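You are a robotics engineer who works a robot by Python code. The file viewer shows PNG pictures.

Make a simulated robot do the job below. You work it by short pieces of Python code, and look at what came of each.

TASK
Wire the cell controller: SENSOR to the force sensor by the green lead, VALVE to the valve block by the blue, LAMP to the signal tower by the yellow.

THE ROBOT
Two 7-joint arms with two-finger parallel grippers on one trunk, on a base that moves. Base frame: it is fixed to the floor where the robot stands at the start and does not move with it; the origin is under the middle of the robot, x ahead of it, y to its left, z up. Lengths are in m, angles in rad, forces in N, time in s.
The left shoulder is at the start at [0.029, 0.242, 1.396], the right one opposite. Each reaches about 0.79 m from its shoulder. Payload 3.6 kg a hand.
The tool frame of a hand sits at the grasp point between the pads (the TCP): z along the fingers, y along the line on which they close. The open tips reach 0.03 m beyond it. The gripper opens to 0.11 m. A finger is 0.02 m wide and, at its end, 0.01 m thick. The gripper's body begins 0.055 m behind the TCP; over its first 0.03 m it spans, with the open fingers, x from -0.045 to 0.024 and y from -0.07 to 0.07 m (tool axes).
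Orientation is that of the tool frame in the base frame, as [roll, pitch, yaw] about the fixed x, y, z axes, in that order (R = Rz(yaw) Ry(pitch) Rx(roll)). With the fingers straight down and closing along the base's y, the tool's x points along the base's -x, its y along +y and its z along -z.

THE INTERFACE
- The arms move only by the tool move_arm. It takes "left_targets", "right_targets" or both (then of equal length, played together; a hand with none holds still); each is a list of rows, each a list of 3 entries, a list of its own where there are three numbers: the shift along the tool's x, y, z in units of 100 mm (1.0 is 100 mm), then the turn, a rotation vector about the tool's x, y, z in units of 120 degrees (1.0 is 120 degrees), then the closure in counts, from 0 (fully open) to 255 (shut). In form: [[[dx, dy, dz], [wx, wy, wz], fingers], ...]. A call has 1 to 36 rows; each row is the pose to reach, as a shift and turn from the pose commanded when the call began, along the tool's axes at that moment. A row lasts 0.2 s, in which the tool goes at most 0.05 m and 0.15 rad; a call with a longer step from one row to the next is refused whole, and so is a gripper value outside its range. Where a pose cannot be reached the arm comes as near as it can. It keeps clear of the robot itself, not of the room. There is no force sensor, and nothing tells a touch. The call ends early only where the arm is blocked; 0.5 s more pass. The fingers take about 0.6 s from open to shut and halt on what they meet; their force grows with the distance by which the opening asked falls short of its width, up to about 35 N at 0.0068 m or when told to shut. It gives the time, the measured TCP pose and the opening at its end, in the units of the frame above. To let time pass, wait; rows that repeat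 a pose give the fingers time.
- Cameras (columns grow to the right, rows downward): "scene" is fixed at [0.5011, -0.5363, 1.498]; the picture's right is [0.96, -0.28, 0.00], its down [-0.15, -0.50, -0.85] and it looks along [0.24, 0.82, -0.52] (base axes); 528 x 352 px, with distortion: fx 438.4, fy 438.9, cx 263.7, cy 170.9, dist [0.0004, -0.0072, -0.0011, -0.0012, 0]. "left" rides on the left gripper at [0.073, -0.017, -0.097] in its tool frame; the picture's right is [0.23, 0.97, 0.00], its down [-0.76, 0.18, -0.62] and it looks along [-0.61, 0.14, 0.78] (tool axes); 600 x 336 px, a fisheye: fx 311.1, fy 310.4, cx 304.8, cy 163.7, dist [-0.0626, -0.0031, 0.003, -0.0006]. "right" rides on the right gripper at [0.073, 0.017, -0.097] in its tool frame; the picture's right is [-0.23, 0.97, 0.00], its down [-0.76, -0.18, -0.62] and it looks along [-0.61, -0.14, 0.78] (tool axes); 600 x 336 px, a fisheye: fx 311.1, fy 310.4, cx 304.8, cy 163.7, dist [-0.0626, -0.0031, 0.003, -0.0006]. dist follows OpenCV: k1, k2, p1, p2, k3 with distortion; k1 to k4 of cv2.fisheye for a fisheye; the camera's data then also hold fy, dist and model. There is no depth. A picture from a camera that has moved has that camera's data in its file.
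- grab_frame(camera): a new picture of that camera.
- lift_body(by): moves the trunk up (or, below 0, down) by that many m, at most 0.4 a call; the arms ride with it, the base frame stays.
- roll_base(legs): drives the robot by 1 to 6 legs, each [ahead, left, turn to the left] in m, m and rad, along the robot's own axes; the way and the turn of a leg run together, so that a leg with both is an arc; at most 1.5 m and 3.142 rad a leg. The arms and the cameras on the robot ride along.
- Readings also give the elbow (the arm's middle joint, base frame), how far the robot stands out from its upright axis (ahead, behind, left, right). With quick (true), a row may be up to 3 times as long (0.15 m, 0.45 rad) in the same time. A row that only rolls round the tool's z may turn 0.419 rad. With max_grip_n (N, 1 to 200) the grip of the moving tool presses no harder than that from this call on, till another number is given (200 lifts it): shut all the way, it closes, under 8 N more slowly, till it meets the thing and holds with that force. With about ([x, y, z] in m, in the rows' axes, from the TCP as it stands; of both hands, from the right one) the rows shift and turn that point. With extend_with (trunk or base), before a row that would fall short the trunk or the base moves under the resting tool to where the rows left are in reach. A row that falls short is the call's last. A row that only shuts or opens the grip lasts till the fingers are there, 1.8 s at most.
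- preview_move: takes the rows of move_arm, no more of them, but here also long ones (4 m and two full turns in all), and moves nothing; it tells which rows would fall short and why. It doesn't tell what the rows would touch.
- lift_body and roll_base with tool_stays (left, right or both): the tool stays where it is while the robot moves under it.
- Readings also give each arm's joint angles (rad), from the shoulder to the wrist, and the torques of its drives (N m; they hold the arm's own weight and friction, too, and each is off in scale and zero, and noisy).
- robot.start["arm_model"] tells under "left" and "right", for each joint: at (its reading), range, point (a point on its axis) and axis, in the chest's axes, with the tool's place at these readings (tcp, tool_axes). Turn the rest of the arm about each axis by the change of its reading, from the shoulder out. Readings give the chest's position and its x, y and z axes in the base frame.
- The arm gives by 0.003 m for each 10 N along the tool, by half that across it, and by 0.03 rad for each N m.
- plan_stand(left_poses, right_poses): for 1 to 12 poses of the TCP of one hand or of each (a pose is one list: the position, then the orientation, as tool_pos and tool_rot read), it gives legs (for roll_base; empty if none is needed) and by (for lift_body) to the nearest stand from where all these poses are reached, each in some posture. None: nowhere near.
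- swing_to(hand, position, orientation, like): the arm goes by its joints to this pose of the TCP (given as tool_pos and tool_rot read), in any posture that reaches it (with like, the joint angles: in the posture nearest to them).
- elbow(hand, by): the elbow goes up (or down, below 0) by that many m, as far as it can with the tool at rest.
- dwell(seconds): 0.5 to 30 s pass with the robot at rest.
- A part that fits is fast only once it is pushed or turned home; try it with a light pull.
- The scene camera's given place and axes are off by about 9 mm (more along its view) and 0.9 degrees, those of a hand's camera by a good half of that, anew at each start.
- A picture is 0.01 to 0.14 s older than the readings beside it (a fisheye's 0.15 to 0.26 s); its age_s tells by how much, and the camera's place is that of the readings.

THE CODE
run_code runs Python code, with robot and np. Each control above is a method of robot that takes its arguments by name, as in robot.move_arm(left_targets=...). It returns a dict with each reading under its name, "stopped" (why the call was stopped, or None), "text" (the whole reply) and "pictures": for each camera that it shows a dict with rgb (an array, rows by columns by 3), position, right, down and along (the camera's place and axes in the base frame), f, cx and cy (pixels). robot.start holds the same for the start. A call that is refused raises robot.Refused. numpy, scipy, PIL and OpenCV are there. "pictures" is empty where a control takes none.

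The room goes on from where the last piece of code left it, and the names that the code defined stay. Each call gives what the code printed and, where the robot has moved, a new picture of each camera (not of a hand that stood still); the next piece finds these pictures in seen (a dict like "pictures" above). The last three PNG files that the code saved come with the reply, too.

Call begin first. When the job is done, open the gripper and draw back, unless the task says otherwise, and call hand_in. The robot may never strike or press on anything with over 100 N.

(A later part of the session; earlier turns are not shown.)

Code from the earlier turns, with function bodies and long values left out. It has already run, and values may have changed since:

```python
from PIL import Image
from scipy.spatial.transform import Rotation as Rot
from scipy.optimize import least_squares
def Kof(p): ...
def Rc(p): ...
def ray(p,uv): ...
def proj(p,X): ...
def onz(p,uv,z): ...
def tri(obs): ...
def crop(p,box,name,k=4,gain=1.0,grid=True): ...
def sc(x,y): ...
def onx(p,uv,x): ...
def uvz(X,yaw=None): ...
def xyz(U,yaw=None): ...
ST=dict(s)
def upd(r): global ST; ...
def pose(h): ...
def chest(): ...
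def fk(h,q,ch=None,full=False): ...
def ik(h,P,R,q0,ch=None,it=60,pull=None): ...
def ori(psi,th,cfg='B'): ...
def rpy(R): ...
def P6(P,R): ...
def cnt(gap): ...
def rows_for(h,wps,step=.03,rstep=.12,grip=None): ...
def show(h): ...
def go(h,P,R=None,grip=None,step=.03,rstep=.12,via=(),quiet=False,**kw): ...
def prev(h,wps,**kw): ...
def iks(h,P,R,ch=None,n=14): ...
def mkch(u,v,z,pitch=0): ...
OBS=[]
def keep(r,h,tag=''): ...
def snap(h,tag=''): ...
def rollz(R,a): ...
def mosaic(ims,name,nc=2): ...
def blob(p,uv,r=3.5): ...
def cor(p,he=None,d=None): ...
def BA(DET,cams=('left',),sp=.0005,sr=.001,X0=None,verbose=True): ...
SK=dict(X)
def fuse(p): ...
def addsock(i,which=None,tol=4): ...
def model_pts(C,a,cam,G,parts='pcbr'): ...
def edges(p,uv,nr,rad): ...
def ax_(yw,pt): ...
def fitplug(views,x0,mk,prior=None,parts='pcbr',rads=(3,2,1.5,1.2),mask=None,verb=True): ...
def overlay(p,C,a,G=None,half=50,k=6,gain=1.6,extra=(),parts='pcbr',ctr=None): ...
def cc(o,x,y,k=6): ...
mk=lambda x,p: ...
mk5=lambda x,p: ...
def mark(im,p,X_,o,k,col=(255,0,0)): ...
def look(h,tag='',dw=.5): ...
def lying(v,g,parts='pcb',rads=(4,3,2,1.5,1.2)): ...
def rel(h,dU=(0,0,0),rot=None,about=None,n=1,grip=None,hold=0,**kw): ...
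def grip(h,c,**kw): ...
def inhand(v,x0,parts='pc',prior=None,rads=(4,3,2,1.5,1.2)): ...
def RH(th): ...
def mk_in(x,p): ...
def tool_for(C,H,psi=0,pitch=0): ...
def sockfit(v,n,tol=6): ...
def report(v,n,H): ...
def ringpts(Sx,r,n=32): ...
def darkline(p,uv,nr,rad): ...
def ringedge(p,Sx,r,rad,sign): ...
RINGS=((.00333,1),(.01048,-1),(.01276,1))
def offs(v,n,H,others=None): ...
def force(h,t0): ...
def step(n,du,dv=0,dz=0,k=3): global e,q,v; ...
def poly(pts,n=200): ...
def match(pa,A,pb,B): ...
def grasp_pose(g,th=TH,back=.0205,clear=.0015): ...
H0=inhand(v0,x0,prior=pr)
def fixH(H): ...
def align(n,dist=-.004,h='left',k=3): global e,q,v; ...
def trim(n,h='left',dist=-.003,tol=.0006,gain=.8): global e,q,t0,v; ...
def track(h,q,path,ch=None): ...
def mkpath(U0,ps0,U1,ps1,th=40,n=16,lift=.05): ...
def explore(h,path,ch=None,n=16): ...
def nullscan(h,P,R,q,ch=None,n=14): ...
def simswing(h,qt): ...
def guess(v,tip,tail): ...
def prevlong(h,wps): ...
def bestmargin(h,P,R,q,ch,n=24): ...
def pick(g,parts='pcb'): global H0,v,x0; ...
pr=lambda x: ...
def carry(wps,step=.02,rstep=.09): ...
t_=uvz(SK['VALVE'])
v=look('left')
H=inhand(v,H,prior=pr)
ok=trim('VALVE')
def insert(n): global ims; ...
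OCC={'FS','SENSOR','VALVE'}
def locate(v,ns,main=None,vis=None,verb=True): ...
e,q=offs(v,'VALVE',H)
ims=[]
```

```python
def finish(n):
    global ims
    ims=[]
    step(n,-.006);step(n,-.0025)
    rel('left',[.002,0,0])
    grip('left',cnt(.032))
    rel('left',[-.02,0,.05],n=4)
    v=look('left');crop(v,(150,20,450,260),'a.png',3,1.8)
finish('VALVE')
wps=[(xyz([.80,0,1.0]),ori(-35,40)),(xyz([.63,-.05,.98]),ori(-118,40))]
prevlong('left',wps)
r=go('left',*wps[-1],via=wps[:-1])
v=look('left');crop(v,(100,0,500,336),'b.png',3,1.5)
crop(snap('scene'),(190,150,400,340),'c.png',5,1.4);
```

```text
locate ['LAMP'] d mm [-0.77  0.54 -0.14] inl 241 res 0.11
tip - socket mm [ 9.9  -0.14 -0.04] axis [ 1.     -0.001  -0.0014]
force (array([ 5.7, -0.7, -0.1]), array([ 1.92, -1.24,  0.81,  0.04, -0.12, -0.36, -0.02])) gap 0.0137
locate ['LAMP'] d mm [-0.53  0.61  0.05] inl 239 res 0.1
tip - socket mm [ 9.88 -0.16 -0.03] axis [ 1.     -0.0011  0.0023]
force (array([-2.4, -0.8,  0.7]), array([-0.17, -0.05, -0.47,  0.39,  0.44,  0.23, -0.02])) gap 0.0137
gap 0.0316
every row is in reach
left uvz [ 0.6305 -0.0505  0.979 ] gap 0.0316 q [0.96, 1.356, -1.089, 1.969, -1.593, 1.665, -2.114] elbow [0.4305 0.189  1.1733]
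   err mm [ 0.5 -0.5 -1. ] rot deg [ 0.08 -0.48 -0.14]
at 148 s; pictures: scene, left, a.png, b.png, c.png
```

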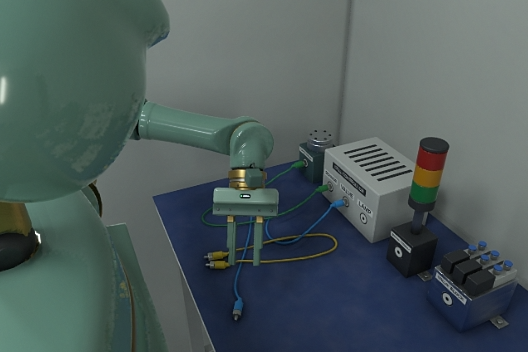

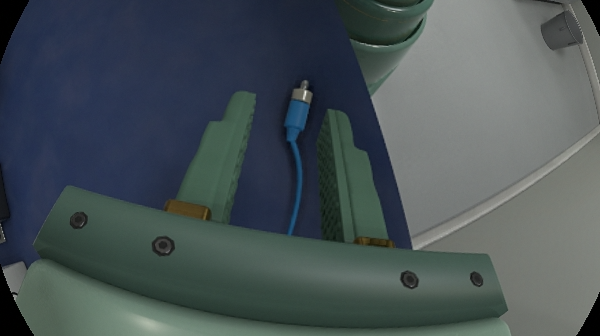

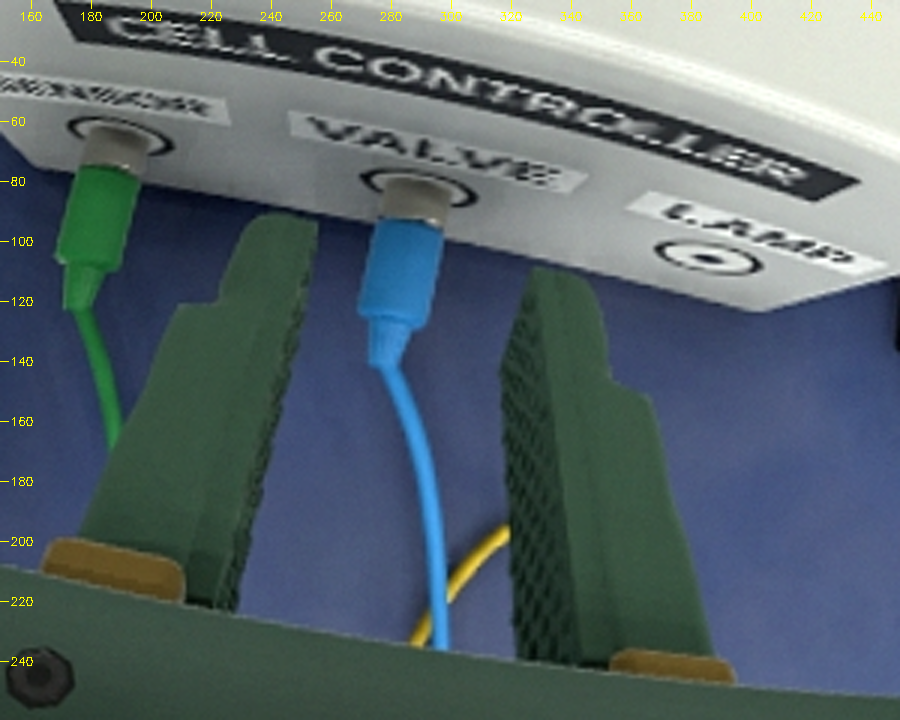

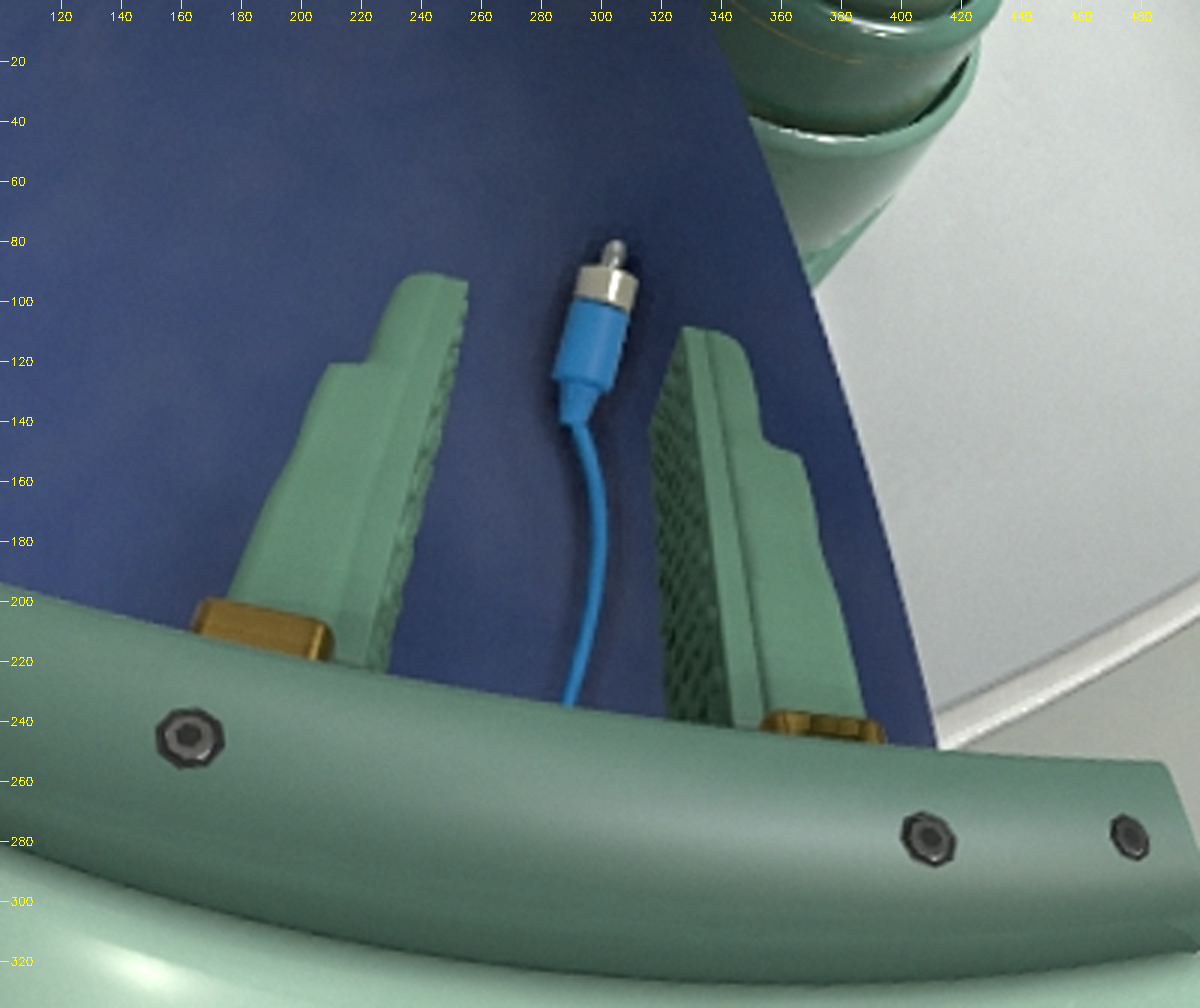

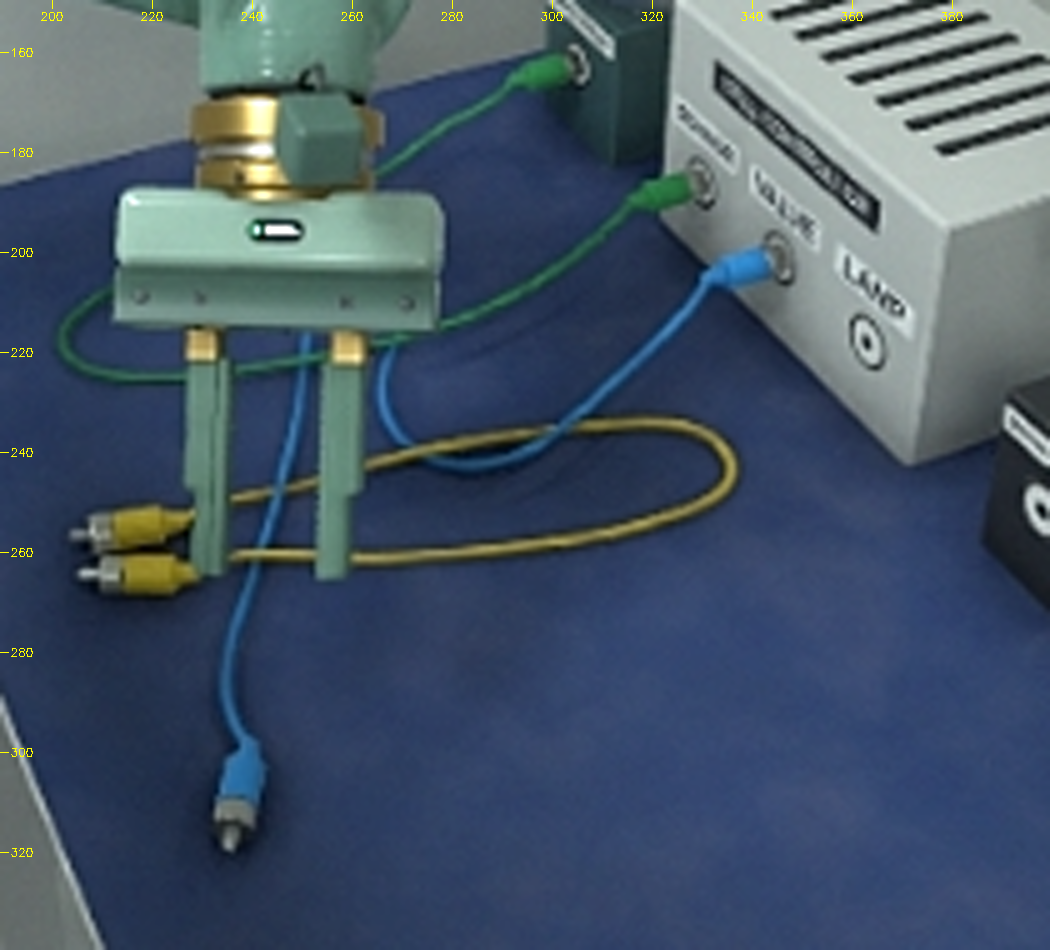

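```python
B1=lying(v,guess(v,(305,80),(290.5,140)))
P,R=grasp_pose(B1)
r=go('left',P+[0,0,.03],R,grip=cnt(.032))
v=look('left');B1=lying(v,B1);P,R=grasp_pose(B1)
t_=uvz(SK['VB'])
W=[tool_for(xyz(U),H,ps) for U,ps in[([.62,-.13,.92],-105),([.74,-.20,.92],-55),([.84,-.24,.915],-15),([.89,-.245,.905],0),([.935,-.245,.905],0)]]
prevlong('left',[(P,R)]+W)
Image.fromarray(overlay(v,B1[:3],ax_(B1[3],0),half=70,k=5)).save('a.png')
```

```text
len 0.048603173215004035
fit med res px 0.18729840781339746 sd [0.0001 0.0001 0.0063]
plug [ 0.5903 -0.0949  0.8672] -121.13106976909206
left uvz [ 0.6068 -0.0682  0.9192] gap 0.0316 q [0.852, 1.297, -1.152, 1.969, -1.644, 1.539, -2.114] elbow [0.4355 0.1838 1.1532]
   err mm [-1.6 -1.1 -1.7] rot deg [0.08 0.18 0.12]
fit med res px 0.21831715417536257 sd [0.0001 0.0001 0.0051]
plug [ 0.5891 -0.0943  0.8672] -121.28986965360485
left hand would fall short: row 15, 16, 17 (row 15: joint 5 at its end (1 is at the shoulder); short by 0.006 m and 0.052 rad; another posture of the arm reaches the last pose; with extend_with the robot looks for a place from which the rows are in reach)
at 150 s; pictures: scene, left, a.png
```

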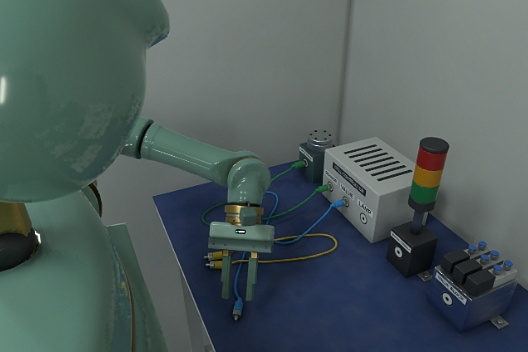

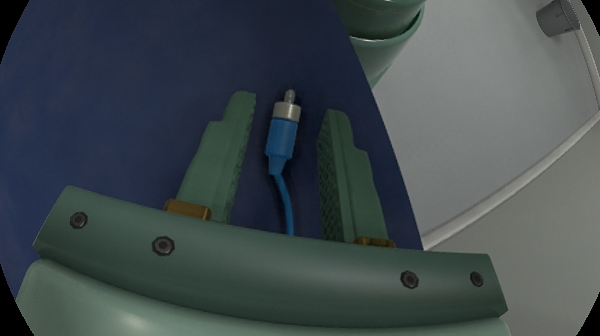

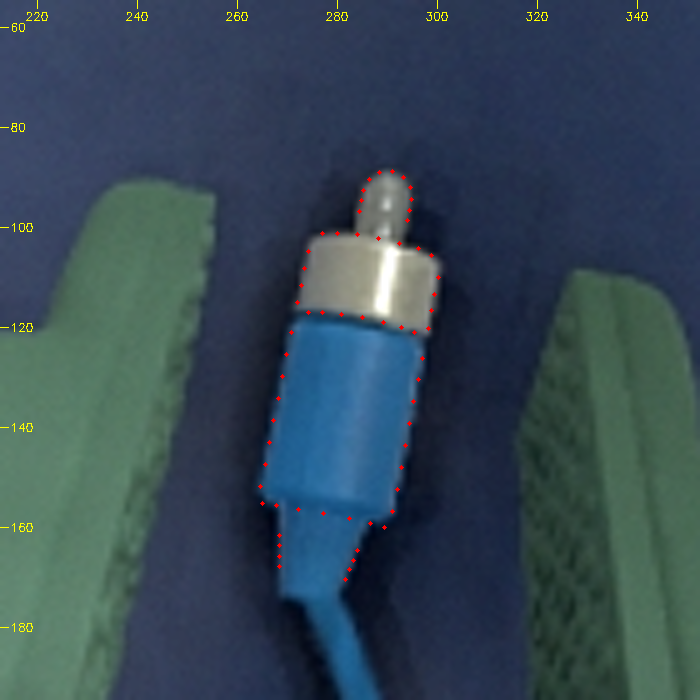

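```python
B1=pick(B1)
H=H0.copy();c=uvz(B1[:3])
r=carry([([c[0],c[1],.905],-121),([.63,-.13,.925],-100),([.70,-.165,.925],-65)],step=.015,rstep=.07)
v=look('left');show('left')
crop(snap('scene'),(190,150,400,340),'b.png',5,1.4);
```

```text
left uvz [ 0.608  -0.0661  0.897 ] gap 0.0316 q [0.822, 1.265, -1.173, 1.916, -1.66, 1.513, -2.149] elbow [0.4422 0.1792 1.1429]
   err mm [0.7 0.5 1.1] rot deg [ 0.03  0.21 -0.12]
fit med res px 0.255298802898243 sd [0.0001 0.0001 0.0049]
plug [ 0.5889 -0.0946  0.8672] -121.24397965203627
to go [-0.948  -0.7877 -6.1114]
left over [-0.8769  0.2682 -0.4059]
gap 0.0135
left uvz [ 0.6079 -0.0666  0.8909] gap 0.0135 q [0.812, 1.262, -1.176, 1.915, -1.663, 1.497, -2.147] elbow [0.4366 0.1773 1.1409]
[ 0.0338 -0.0015 -0.0237  0.      0.0004] [-0.0004 -0.0035  1.    ]
fit med res px 0.19512528652835595 sd [0.0001 0.0001 0.0004 0.0068 0.0049]
[ 0.0324 -0.0008 -0.0238  0.0024 -0.0012]
left uvz [ 0.6845 -0.1355  0.9503] gap 0.0135 q [0.752, 1.276, -1.019, 2.231, -1.981, 0.895, -0.595] elbow [0.4357 0.1779 1.1445]
   err mm [-2.6 -0.3  1.6] rot deg [-0.31  0.09 -0.16]
left uvz [ 0.6847 -0.1355  0.9508] gap 0.0135 q [0.75, 1.278, -1.019, 2.231, -1.979, 0.894, -0.597] elbow [0.4355 0.181  1.1435]
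at 158 s; pictures: scene, left, a.png, b.png
```

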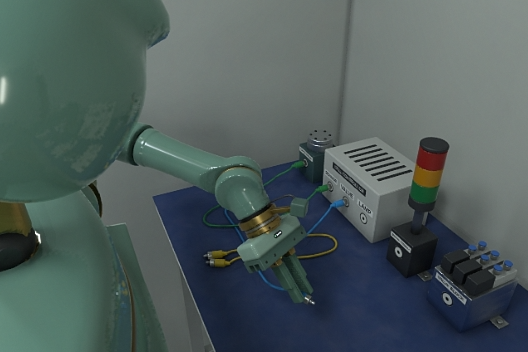

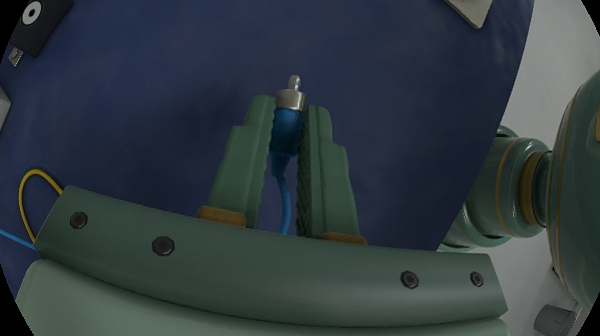

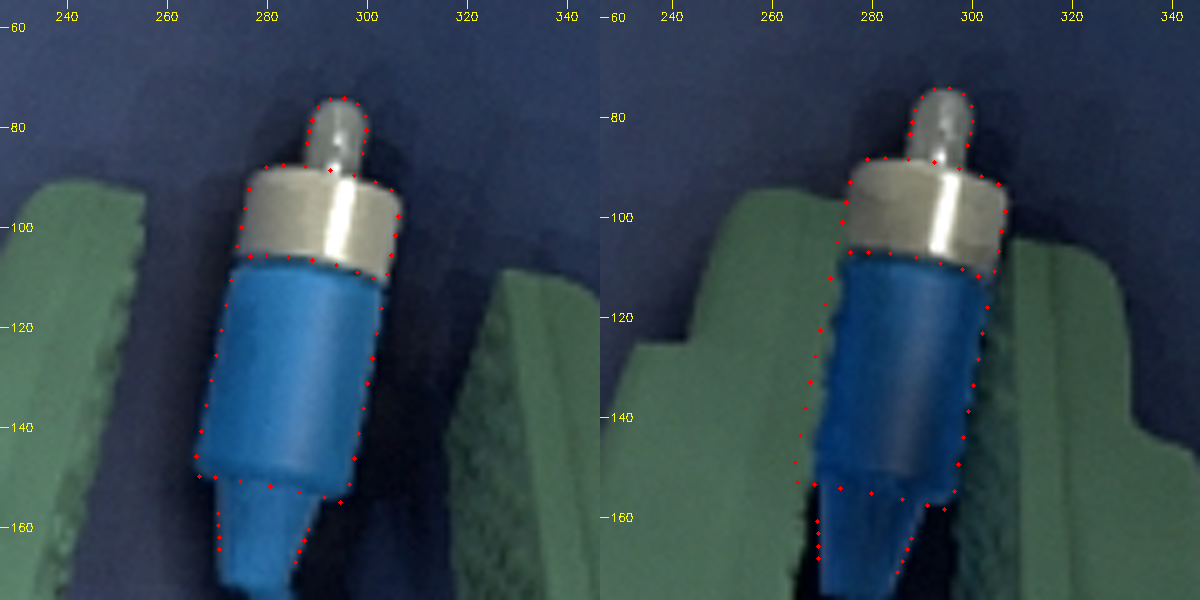

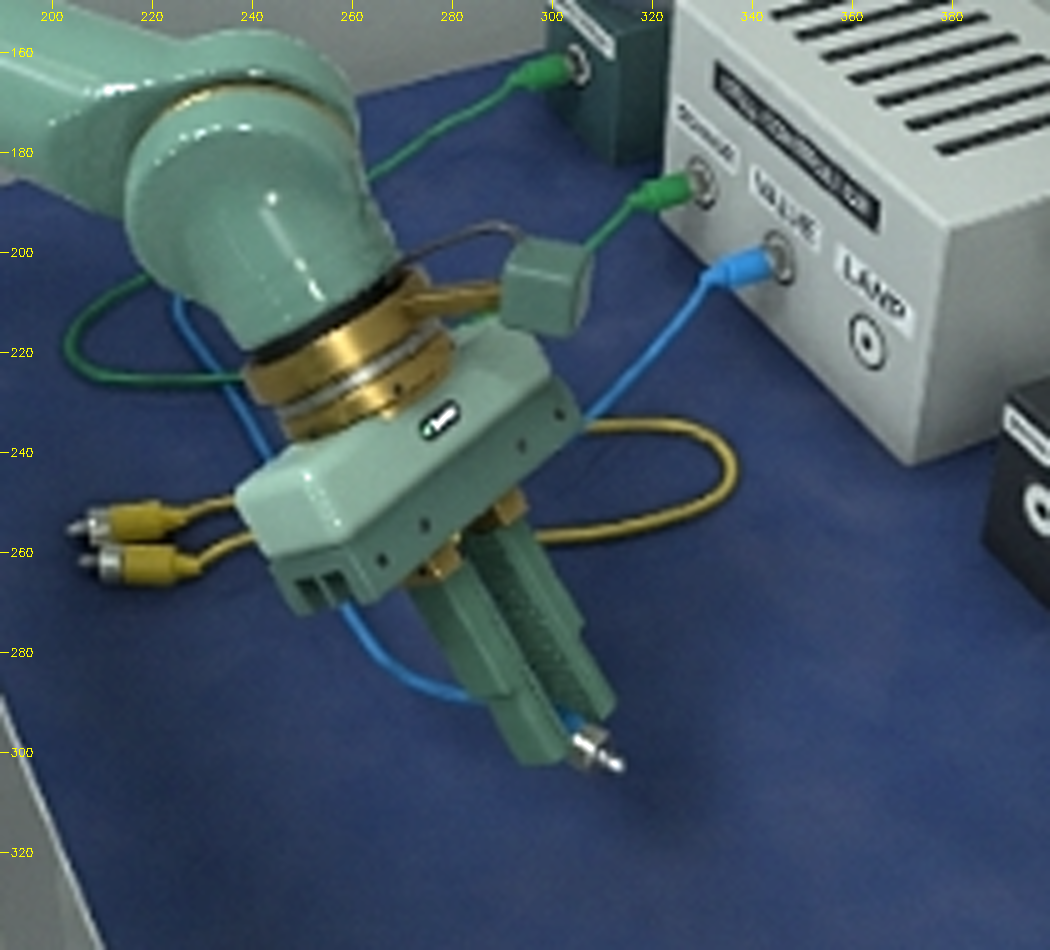

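```python
r=carry([([.79,-.205,.92],-42)],step=.012,rstep=.07)
r=upd(robot.elbow(hand='left',by=.15));show('left')
v=look('left')
W=[tool_for(xyz(U),H,ps) for U,ps in[([.85,-.24,.915],-15),([.89,-.245,.905],0),([.935,-.245,.905],0)]]
prevlong('left',W)
crop(snap('scene'),(190,150,440,350),'b.png',5,1.4);
cp,cR=chest();Pe,Re=tool_for(SK['VB'],H)
for dU in[(0,0,0),(0,0,-.06),(-.04,0,-.04),(-.06,0,0),(0,-.1,0),(0,-.2,0),(0,-.28,0),(-.03,.08,-.04)]:
    ch=(cp+xyz(dU),cR);print(dU,bestmargin('left',Pe,Re,[1.5,.8,-2.,1.6,-2.7,.9,1.2],ch))
```

```text
left uvz [ 0.7667 -0.1839  0.9427] gap 0.0135 q [0.84, 0.951, -1.045, 2.119, -2.587, 1.122, 0.033] elbow [0.4987 0.1312 1.0836]
   err mm [ 0.2 -1.3 -1. ] rot deg [-0.09 -0.33  0.06]
left uvz [ 0.769  -0.1818  0.9414] gap 0.0135 q [1.798, 0.913, -2.206, 2.115, -2.62, 0.614, 0.812] elbow [0.565  0.1238 1.2319]
every row is in reach
(0, 0, 0) (np.float64(0.2442212155974608), array([ 1.83,  0.28, -2.29,  1.62, -2.62,  1.  ,  1.56]))
(0, 0, -0.06) (np.float64(0.32189859423139966), array([ 1.91,  0.36, -2.17,  1.7 , -2.54,  1.11,  1.38]))
(-0.04, 0, -0.04) (np.float64(0.3985341409826253), array([ 1.83,  0.3 , -2.17,  1.48, -2.46,  0.99,  1.31]))
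(-0.06, 0, 0) (np.float64(0.3778794707637392), array([ 1.73,  0.24, -2.19,  1.31, -2.45,  0.9 ,  1.31]))
(0, -0.1, 0) (np.float64(0.18614222690306148), array([ 1.86,  0.55, -2.34,  1.71, -2.68,  0.87,  1.51]))
(0, -0.2, 0) (np.float64(0.24302304070144132), array([ 1.84,  0.82, -2.3 ,  1.69, -2.62,  0.72,  1.28]))
(0, -0.28, 0) (np.float64(0.4312405794578926), array([ 1.67,  1.03, -2.05,  1.59, -2.43,  0.65,  0.86]))
(-0.03, 0.08, -0.04) (np.float64(0.4225034317673422), array([ 1.8 ,  0.1 , -2.13,  1.38, -2.44,  1.09,  1.33]))
at 163 s; pictures: scene, left, b.png
```

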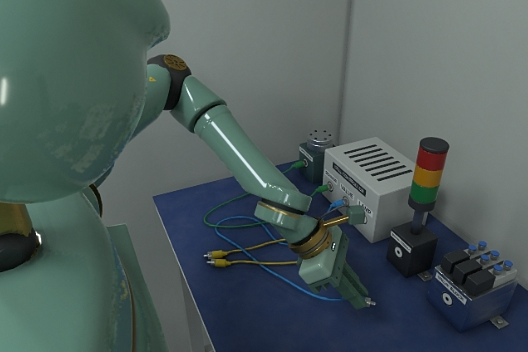

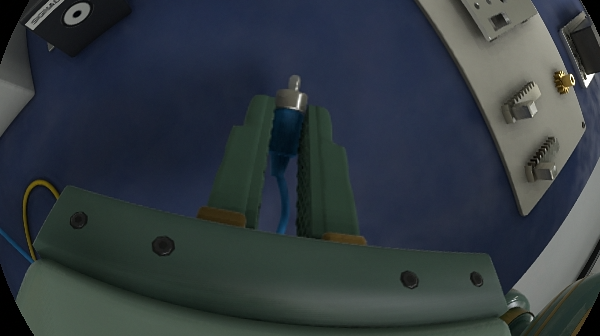

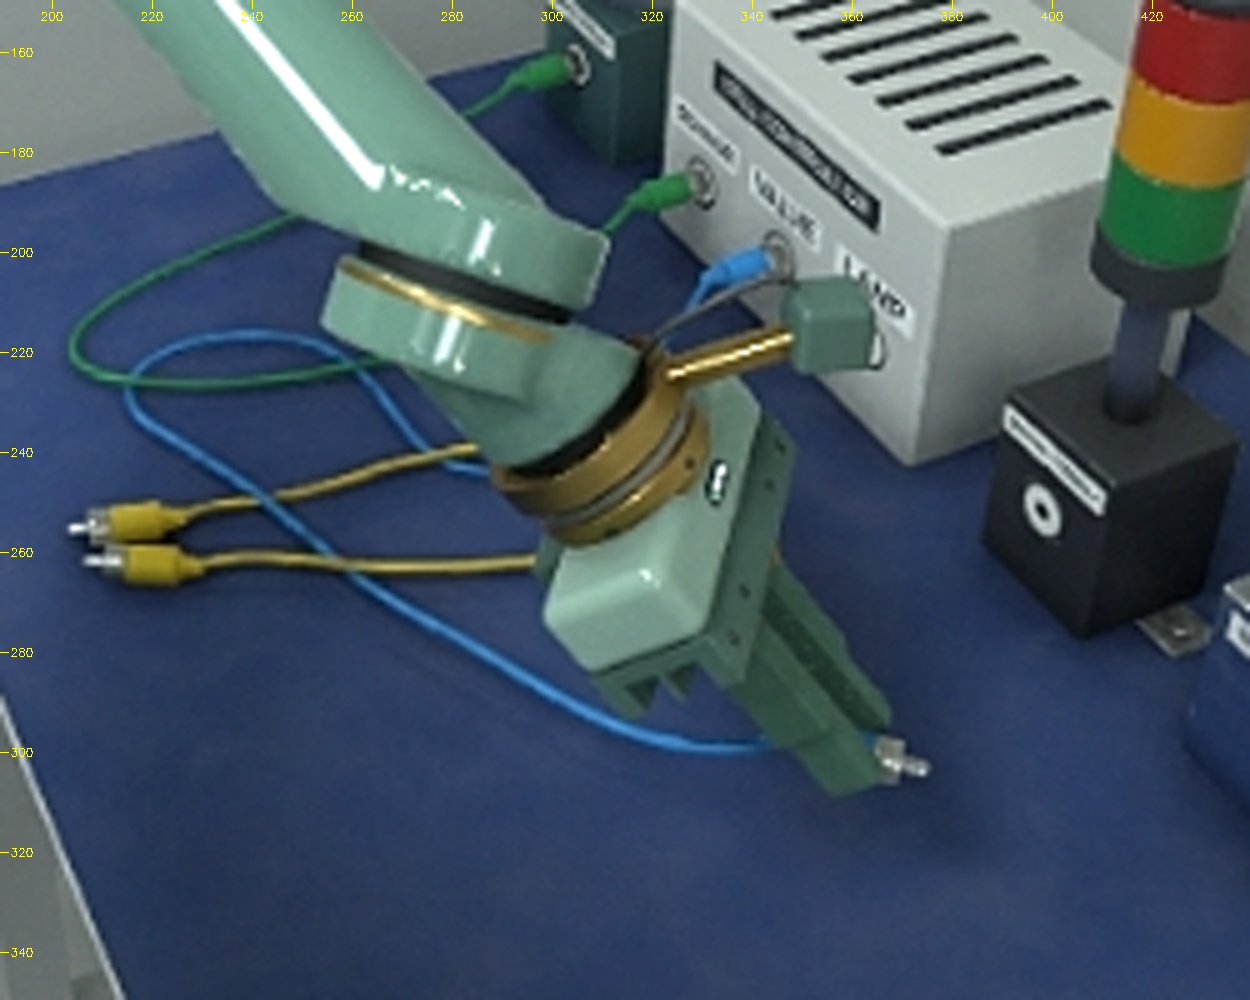

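```python
r=carry([([.84,-.235,.915],-18),([.875,-.245,.91],0)],step=.012,rstep=.07)
v=look('left');va=v
r=carry([([.893,-.245,.905],0)],step=.012,rstep=.07)
v=look('left');H=inhand(v,H,prior=pr);print(H)
for w in(va,v):
    addsock(w['i'],['VB','TW'],tol=6)
    q=locate(w,['VB'],'VB');q=locate(w,['TW'],'TW')
Image.fromarray(overlay(v,*mk_in(H,v),half=80,k=6,extra=[SK['VB']],ctr=(295,80))).save('a.png')
```

```text
left uvz [ 0.8433 -0.2446  0.9349] gap 0.0135 q [1.838, 0.358, -2.246, 1.843, -2.768, 1.185, 1.599] elbow [ 0.6566 -0.0198  1.2497]
   err mm [ 0.7 -0.5  1.2] rot deg [-0.12  0.    0.09]
left uvz [ 0.8596 -0.2476  0.9265] gap 0.0135 q [1.806, 0.342, -2.232, 1.758, -2.738, 1.14, 1.564] elbow [ 0.6605 -0.0264  1.2432]
   err mm [-0.9 -3.5 -2.2] rot deg [-0.12  0.   -0.02]
fit med res px 0.16878421872958174 sd [0.0002 0.0001 0.0005 0.0069 0.0043]
[ 0.0324 -0.0012 -0.0239  0.0025 -0.0006]
76 VB [-0.7 -0.6] 56.2
locate ['VB'] d mm [-0.7  -0.36  0.57] inl 73 res 0.1
Traceback (most recent call last):
  File "code54", line 8, in <module>
    q=locate(w,['VB'],'VB');q=locate(w,['TW'],'TW')
                              ~~~~~~^^^^^^^^^^^^^^^
  File "code49", line 29, in locate
    so=least_squares(f,d,x_scale=1e-3,loss='cauchy');d=so.x
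  File "code49", line 28, in <lambda>
    f=lambda d:np.r_[np.concatenate([((proj(mod(d),P)-tg)*nr).sum(1)*w/.35 for P,tg,nr,w in T]),pri(d)]
                     ~~~~~~~~~~~~~~^^^^^^^^^^^^^^^^^^^^^^^^^^^^^^^^^^^^^^^^^^^^^^^^^^^^^^^^^^^^
ValueError: need at least one array to concatenate
at 167 s; pictures: scene, left
```

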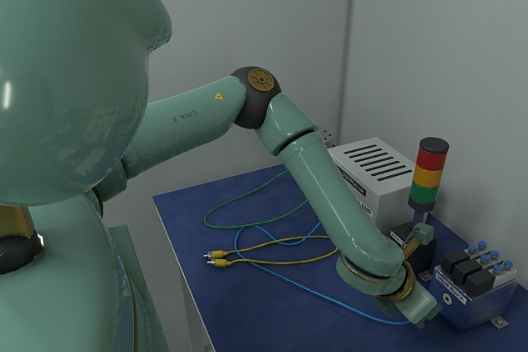

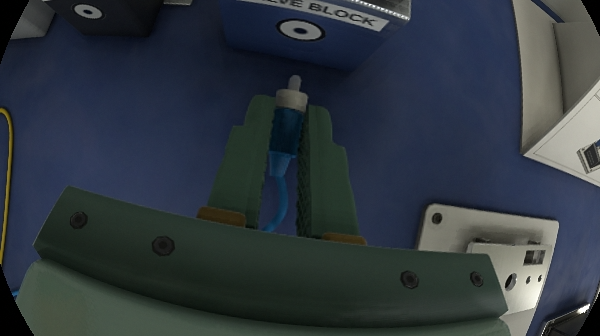

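```python
q=locate(v,['VB'],'VB');q=locate(v,['TW'],'TW')
e,q=offs(v,'VB',H)
align('VB',-.007)
q_=locate(v,['VB'],'VB');q_=locate(v,['TW'],'TW')
ok=trim('VB');print(ok);show('left')
offs(v,'VB',H,['VB'])
Image.fromarray(overlay(q,*mk_in(H,q),half=60,k=6,extra=[SK['VB']],ctr=(295,80))).save('a.png')
```

```text
locate ['VB'] d mm [-0.46  1.35  1.28] inl 65 res 0.19
locate ['TW'] d mm [-0.09  0.86  1.16] inl 67 res 0.11
locate ['TW', 'VB'] d mm [-0.14  1.49  0.74] inl 143 res 0.1
tip - socket mm [-23.71  -2.67  -1.56] axis [ 1.     -0.0012 -0.0007]
locate ['TW', 'VB'] d mm [-0.04  0.65  0.03] inl 137 res 0.1
tip - socket mm [-6.71 -0.3   1.63] axis [ 1.     -0.001  -0.0005]
locate ['VB'] d mm [-0.31  0.53  0.65] inl 69 res 0.2
locate ['TW'] d mm [0.14 0.1  0.43] inl 61 res 0.1
locate ['TW', 'VB'] d mm [ 0.1  -0.27 -0.76] inl 136 res 0.1
tip - socket mm [-3.98  0.06  1.18] axis [ 1.     -0.0017  0.0001]
locate ['TW', 'VB'] d mm [-0.03  0.28 -0.93] inl 131 res 0.11
tip - socket mm [-2.74  1.05 -0.94] axis [ 1.     -0.0012  0.0001]
Traceback (most recent call last):
  File "code35", line 7, in trim
    v=look(h);e,q=offs(v,n,H)
                  ~~~~^^^^^^^
  File "code25", line 32, in offs
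    q=locate(v,others or names,n);C,a,_=mk_in(H,q);e=uvz(C+a*GEO['lp']-SK[n])
  File "code49", line 29, in locate
    so=least_squares(f,d,x_scale=1e-3,loss='cauchy');d=so.x
  File "code49", line 28, in <lambda>
    f=lambda d:np.r_[np.concatenate([((proj(mod(d),P)-tg)*nr).sum(1)*w/.35 for P,tg,nr,w in T]),pri(d)]
                     ~~~~~~~~~~~~~~^^^^^^^^^^^^^^^^^^^^^^^^^^^^^^^^^^^^^^^^^^^^^^^^^^^^^^^^^^^^
ValueError: need at least one array to concatenate
at 172 s; pictures: scene, left
```

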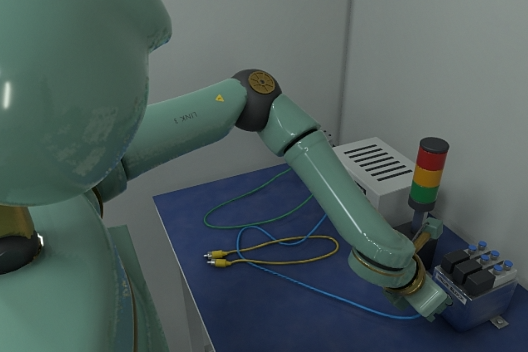

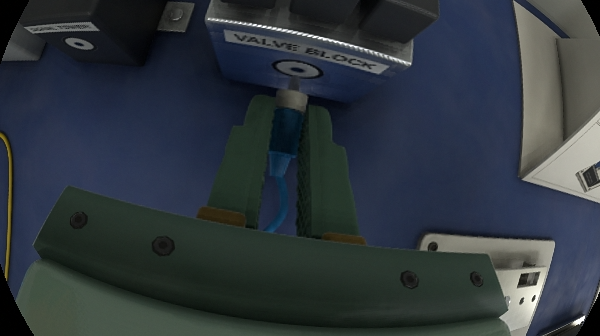

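```python
print(v['i'],len(OBS),v['rgb'].mean(),v['age_s'],uvz(v['position']),proj(v,SK['VB']))
crop(v,(0,0,600,336),'b.png',2)
v=look('left');e,q=offs(v,'VB',H)
Image.fromarray(overlay(q,*mk_in(H,q),half=60,k=6,extra=[SK['VB']],ctr=(295,80))).save('a.png')
```

```text
81 82 55.814732142857146 0.173 [ 0.8767 -0.2347  1.049 ] [296.4874  71.1129]
Traceback (most recent call last):
  File "code56", line 4, in <module>
    v=look('left');e,q=offs(v,'VB',H)
                       ~~~~^^^^^^^^^^
  File "code25", line 32, in offs
    q=locate(v,others or names,n);C,a,_=mk_in(H,q);e=uvz(C+a*GEO['lp']-SK[n])
  File "code49", line 29, in locate
    so=least_squares(f,d,x_scale=1e-3,loss='cauchy');d=so.x
  File "code49", line 28, in <lambda>
    f=lambda d:np.r_[np.concatenate([((proj(mod(d),P)-tg)*nr).sum(1)*w/.35 for P,tg,nr,w in T]),pri(d)]
                     ~~~~~~~~~~~~~~^^^^^^^^^^^^^^^^^^^^^^^^^^^^^^^^^^^^^^^^^^^^^^^^^^^^^^^^^^^^
ValueError: need at least one array to concatenate
at 173 s; pictures: scene, b.png
```

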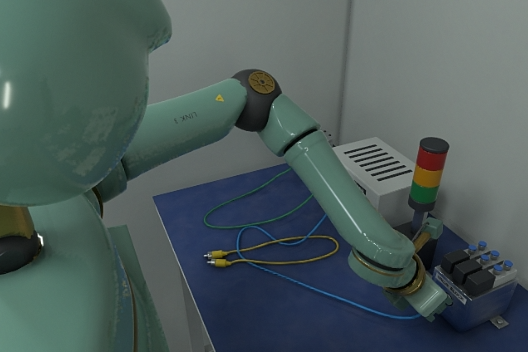

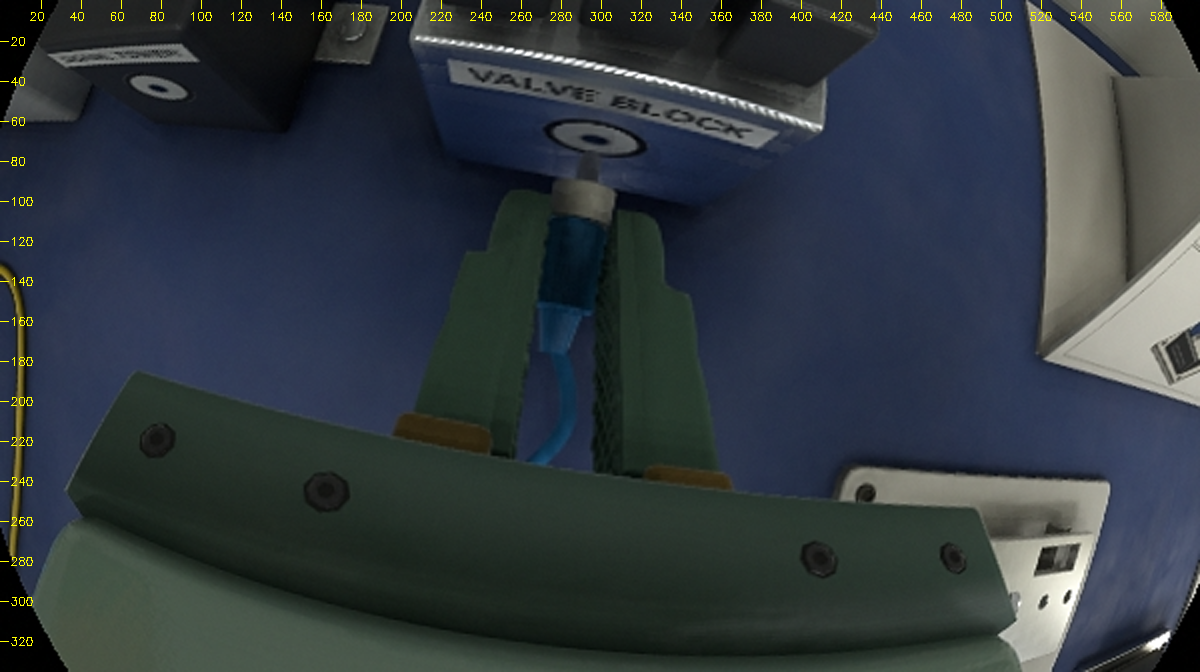

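```python
def locate(v,ns,main=None,vis=None,verb=True):
    def mod(d):
        q=cor(v,np.zeros(6),d);Q=Rot.from_rotvec(d[3:]).as_matrix();P,R=v['tool']
        q['tool']=(q['position']+Q@(P-v['position']),Q@R);return q
    inn=lambda uv:8<uv[0]<592 and 8<uv[1]<328
    ns=[n for n in ns if inn(proj(v,SK[n]))]
    bl=[]
    for n in ns:
        if n in OCC:continue
        c,uv,ar=sockfit(v,n,4);dist=np.linalg.norm(SK[n]-v['position']);cs=abs(uvz(SK[n]-v['position'])[0])/dist
        ex=np.pi*(.00333*311/dist)**2*cs
        if .5*ex<ar<1.8*ex+3 and np.linalg.norm(c-uv)<5:bl.append((n,c))
    pri=lambda d:d/np.r_[[.001]*3,[.0012]*3]
    best=None;bd=(-.006*np.ones(6),.006*np.ones(6))
    for st in([0,0,0],[.001,0,0],[-.001,0,0]):
        d=np.r_[xyz(st),0,0,0];so=None
        if bl and st[0]==0:d=least_squares(lambda d:np.r_[np.concatenate([(proj(mod(d),SK[n])-c)/.3 for n,c in bl]),pri(d)],d,x_scale=1e-3,loss='soft_l1',bounds=bd).x
        for rad,loss in((2.2,'soft_l1'),(1.5,'soft_l1'),(1.0,'cauchy')):
            q=mod(d);T=[]
            for n in ns:
                dist=np.linalg.norm(SK[n]-q['position'])
                for r0,sg in RINGS:
                    if (dist>.26 and r0>.004) or (n in OCC and r0<.004):continue
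                    tg,nr,ok=ringedge(q,SK[n],r0,rad,sg)
                    if ok.sum()>5:T.append((ringpts(SK[n],r0)[0][ok],tg[ok],nr[ok],1 if n==(main or n) else .5))
            if not T:so=None;break
            f=lambda d:np.r_[np.concatenate([((proj(mod(d),P)-tg)*nr).sum(1)*w/.35 for P,tg,nr,w in T]),pri(d)]
            so=least_squares(f,d,x_scale=1e-3,loss=loss,bounds=bd);d=so.x
        if so is None:continue
        sc_=(np.abs(so.fun[:-6])<.7).sum()
        if best is None or sc_>best[0]:best=(sc_,d,so)
    sc_,d,so=best
    if verb:print('locate',[n for n,c in bl],'d mm',(uvz(d[:3])*1000).round(2),'inl',sc_,'res',round(np.median(np.abs(so.fun))*.35,2))
    return mod(d)
e,q=offs(v,'VB',H);offs(v,'VB',H,['VB'])
t0=np.array(ST['left_joint torques'])
Image.fromarray(overlay(q,*mk_in(H,q),half=60,k=6,extra=[SK['VB']],ctr=(295,80))).save('a.png')
```

```text
locate ['TW', 'VB'] d mm [-0.82  0.17 -0.46] inl 122 res 0.11
tip - socket mm [-2.71  0.02 -0.36] axis [ 1.     -0.001  -0.0003]
locate ['VB'] d mm [-1.17  0.08  0.29] inl 50 res 0.2
tip - socket mm [-2.99  0.07  0.41] axis [ 1.      0.0018 -0.0001]
at 173 s; pictures: a.png
```

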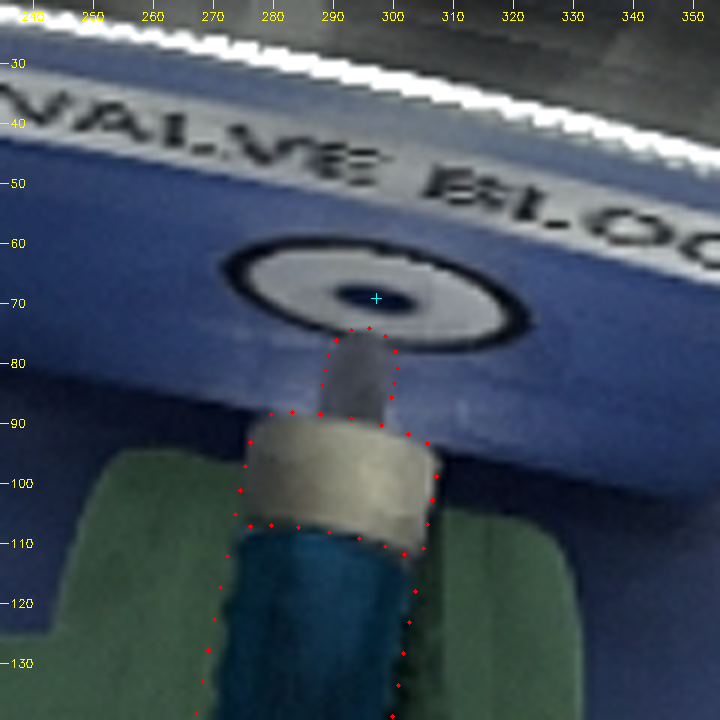

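```python
OCC.add('VB');e[2]=0
insert('VB');show('left')
```

```text
locate ['TW'] d mm [-0.14 -0.06 -0.19] inl 106 res 0.11
tip - socket mm [ 2.3  -0.11 -0.83] axis [ 1.     -0.0029  0.003 ]
force (array([1.2, 0.8, 3.5]), array([ 2.27,  0.56,  0.68, -0.86, -0.73,  0.05,  0.02])) gap 0.0135
locate ['TW'] d mm [ 0.07 -0.02 -0.49] inl 100 res 0.12
tip - socket mm [ 4.93 -0.08 -0.69] axis [ 1.     -0.0041 -0.002 ]
force (array([5. , 1.7, 5.4]), array([ 4.49,  1.44,  1.01, -2.45, -1.79,  0.08,  0.01])) gap 0.0135
locate ['TW'] d mm [-0.81  0.45 -0.13] inl 101 res 0.11
tip - socket mm [ 8.55 -0.15 -0.69] axis [ 1.     -0.0042 -0.0022]
force (array([5.7, 1.5, 5.6]), array([ 4.78,  1.47,  1.19, -2.66, -1.97,  0.04,  0.01])) gap 0.0135
locate ['TW'] d mm [-0.24 -0.12 -1.02] inl 94 res 0.11
tip - socket mm [10.16 -0.15 -1.04] axis [ 1.     -0.0039 -0.0036]
force (array([7.4, 2.5, 6.7]), array([ 5.97,  2.23,  1.19, -3.53, -2.48,  0.07,  0.  ])) gap 0.0135
left uvz [ 0.8939 -0.2433  0.9291] gap 0.0135 q [1.799, 0.318, -2.222, 1.613, -2.627, 1.038, 1.48] elbow [ 0.6604 -0.0307  1.2367]
at 179 s; pictures: scene, left, a.png
```

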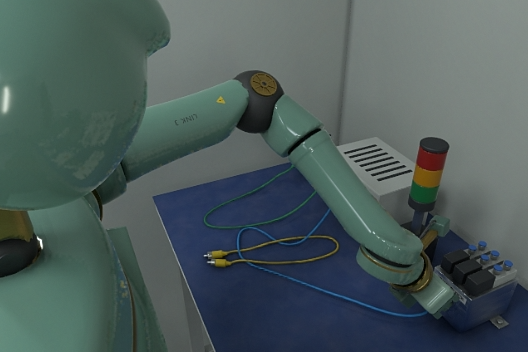

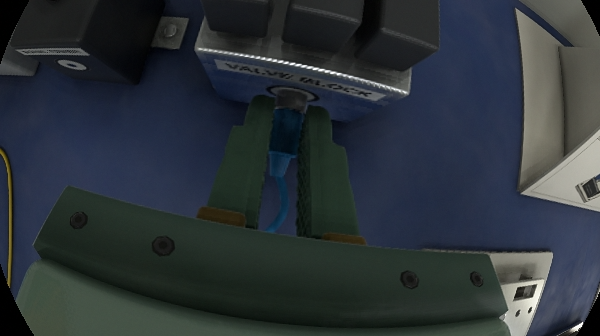

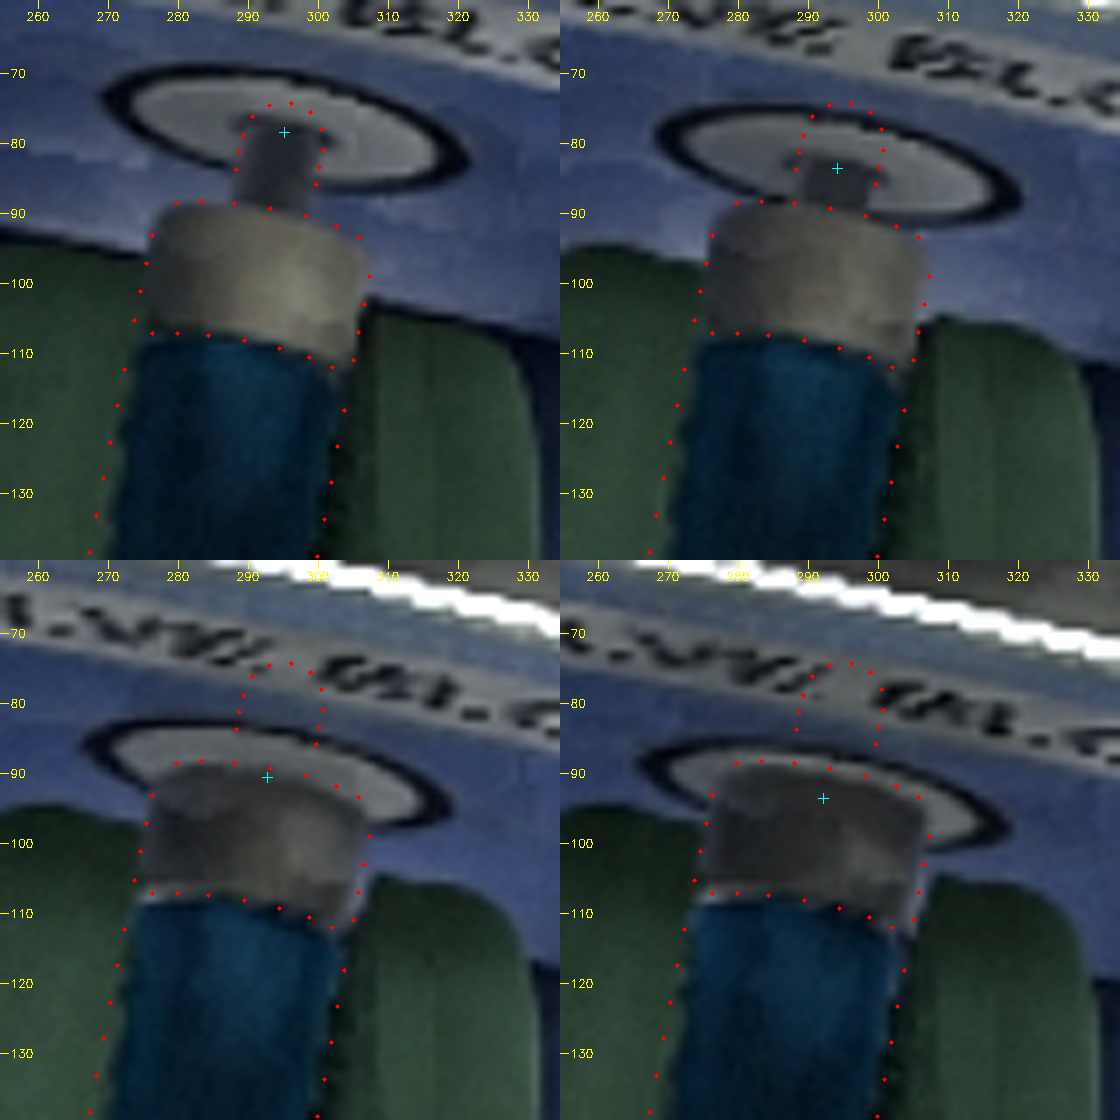

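```python
ims=[];step('VB',.002);step('VB',-.007);step('VB',-.003)
mosaic(ims,'a.png',3)
```

```text
locate ['TW'] d mm [-0.21 -0.08 -1.01] inl 95 res 0.11
tip - socket mm [10.17 -0.14 -1.02] axis [ 1.     -0.0024 -0.0055]
force (array([8.6, 1.8, 7.2]), array([ 6.59,  2.05,  1.64, -3.8 , -2.85, -0.06, -0.01])) gap 0.0135
locate ['TW'] d mm [-0.24  0.36 -0.07] inl 90 res 0.11
tip - socket mm [10.15 -0.14 -0.89] axis [ 1.     -0.0019  0.0043]
force (array([0.6, 0.5, 3.9]), array([ 2.48,  0.14,  0.57, -0.67, -0.69,  0.07,  0.02])) gap 0.0135
locate ['TW'] d mm [-0.51  0.24 -0.2 ] inl 88 res 0.11
tip - socket mm [10.09 -0.16 -0.82] axis [ 0.9999 -0.0017  0.0111]
force (array([-3.4, -1.1,  1.1]), array([-0.25, -1.25,  0.26,  1.17,  0.61,  0.  ,  0.01])) gap 0.0135
at 183 s; pictures: scene, a.png
```

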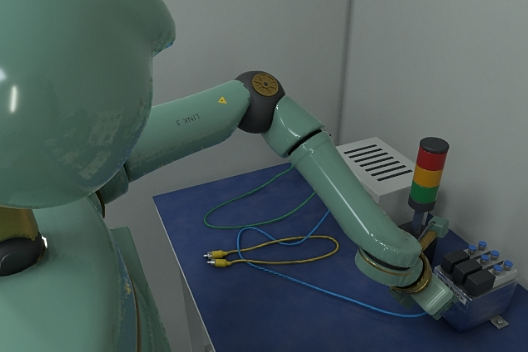

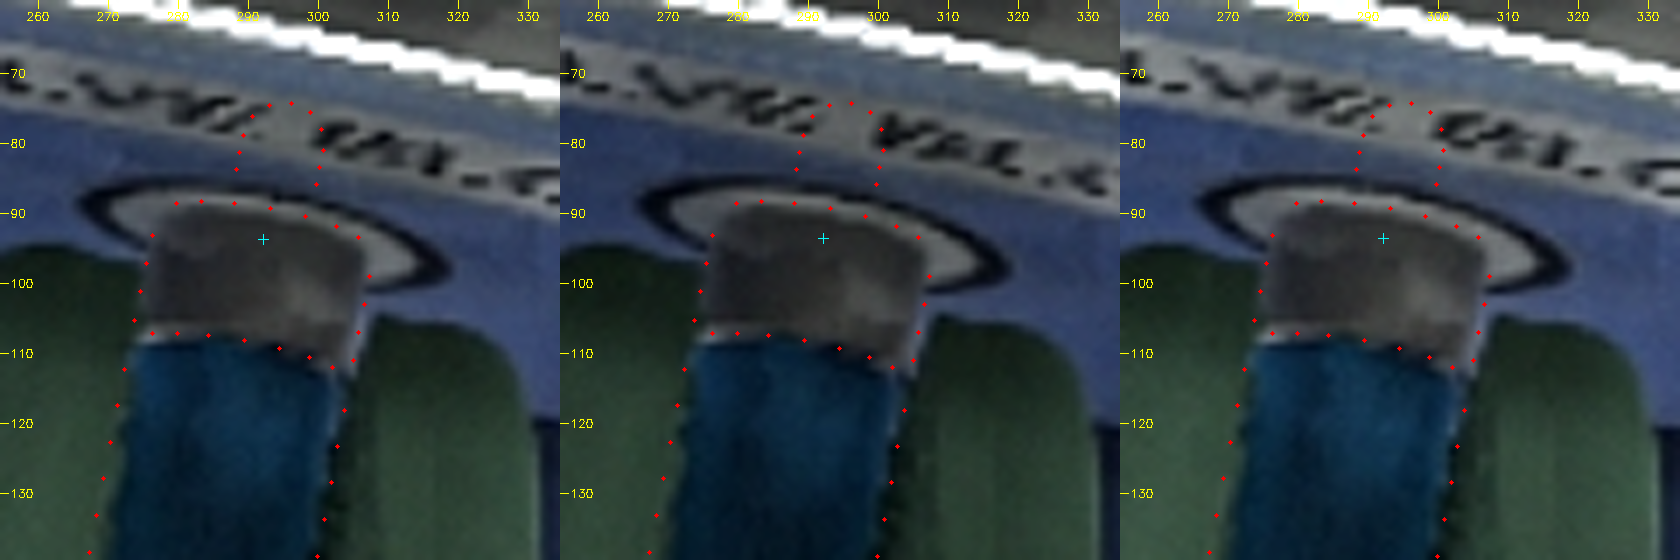

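```python
rel('left',[.002,0,0])
grip('left',cnt(.032))
rel('left',[-.02,0,.05],n=4)
v=look('left');crop(v,(150,20,450,260),'a.png',3,1.8)
wps=[(xyz([.78,-.15,1.02]),ori(-40,40)),(xyz([.665,.07,1.02]),ori(-135,38))]
prevlong('left',wps)
r=go('left',*wps[-1],via=wps[:-1],grip=0)
v=look('left');crop(v,(50,0,550,336),'b.png',3,1.5)
crop(snap('scene'),(190,150,440,350),'c.png',5,1.4);
```

```text
gap 0.0315
every row is in reach
left uvz [0.6655 0.0677 1.017 ] gap 0.1099 q [2.026, 1.264, -2.189, 1.534, -1.602, 2.066, -2.904] elbow [0.4718 0.1816 1.2463]
   err mm [ 0.5 -2.3 -3. ] rot deg [-0.45  0.42 -0.22]
at 192 s; pictures: scene, left, a.png, b.png, c.png
```

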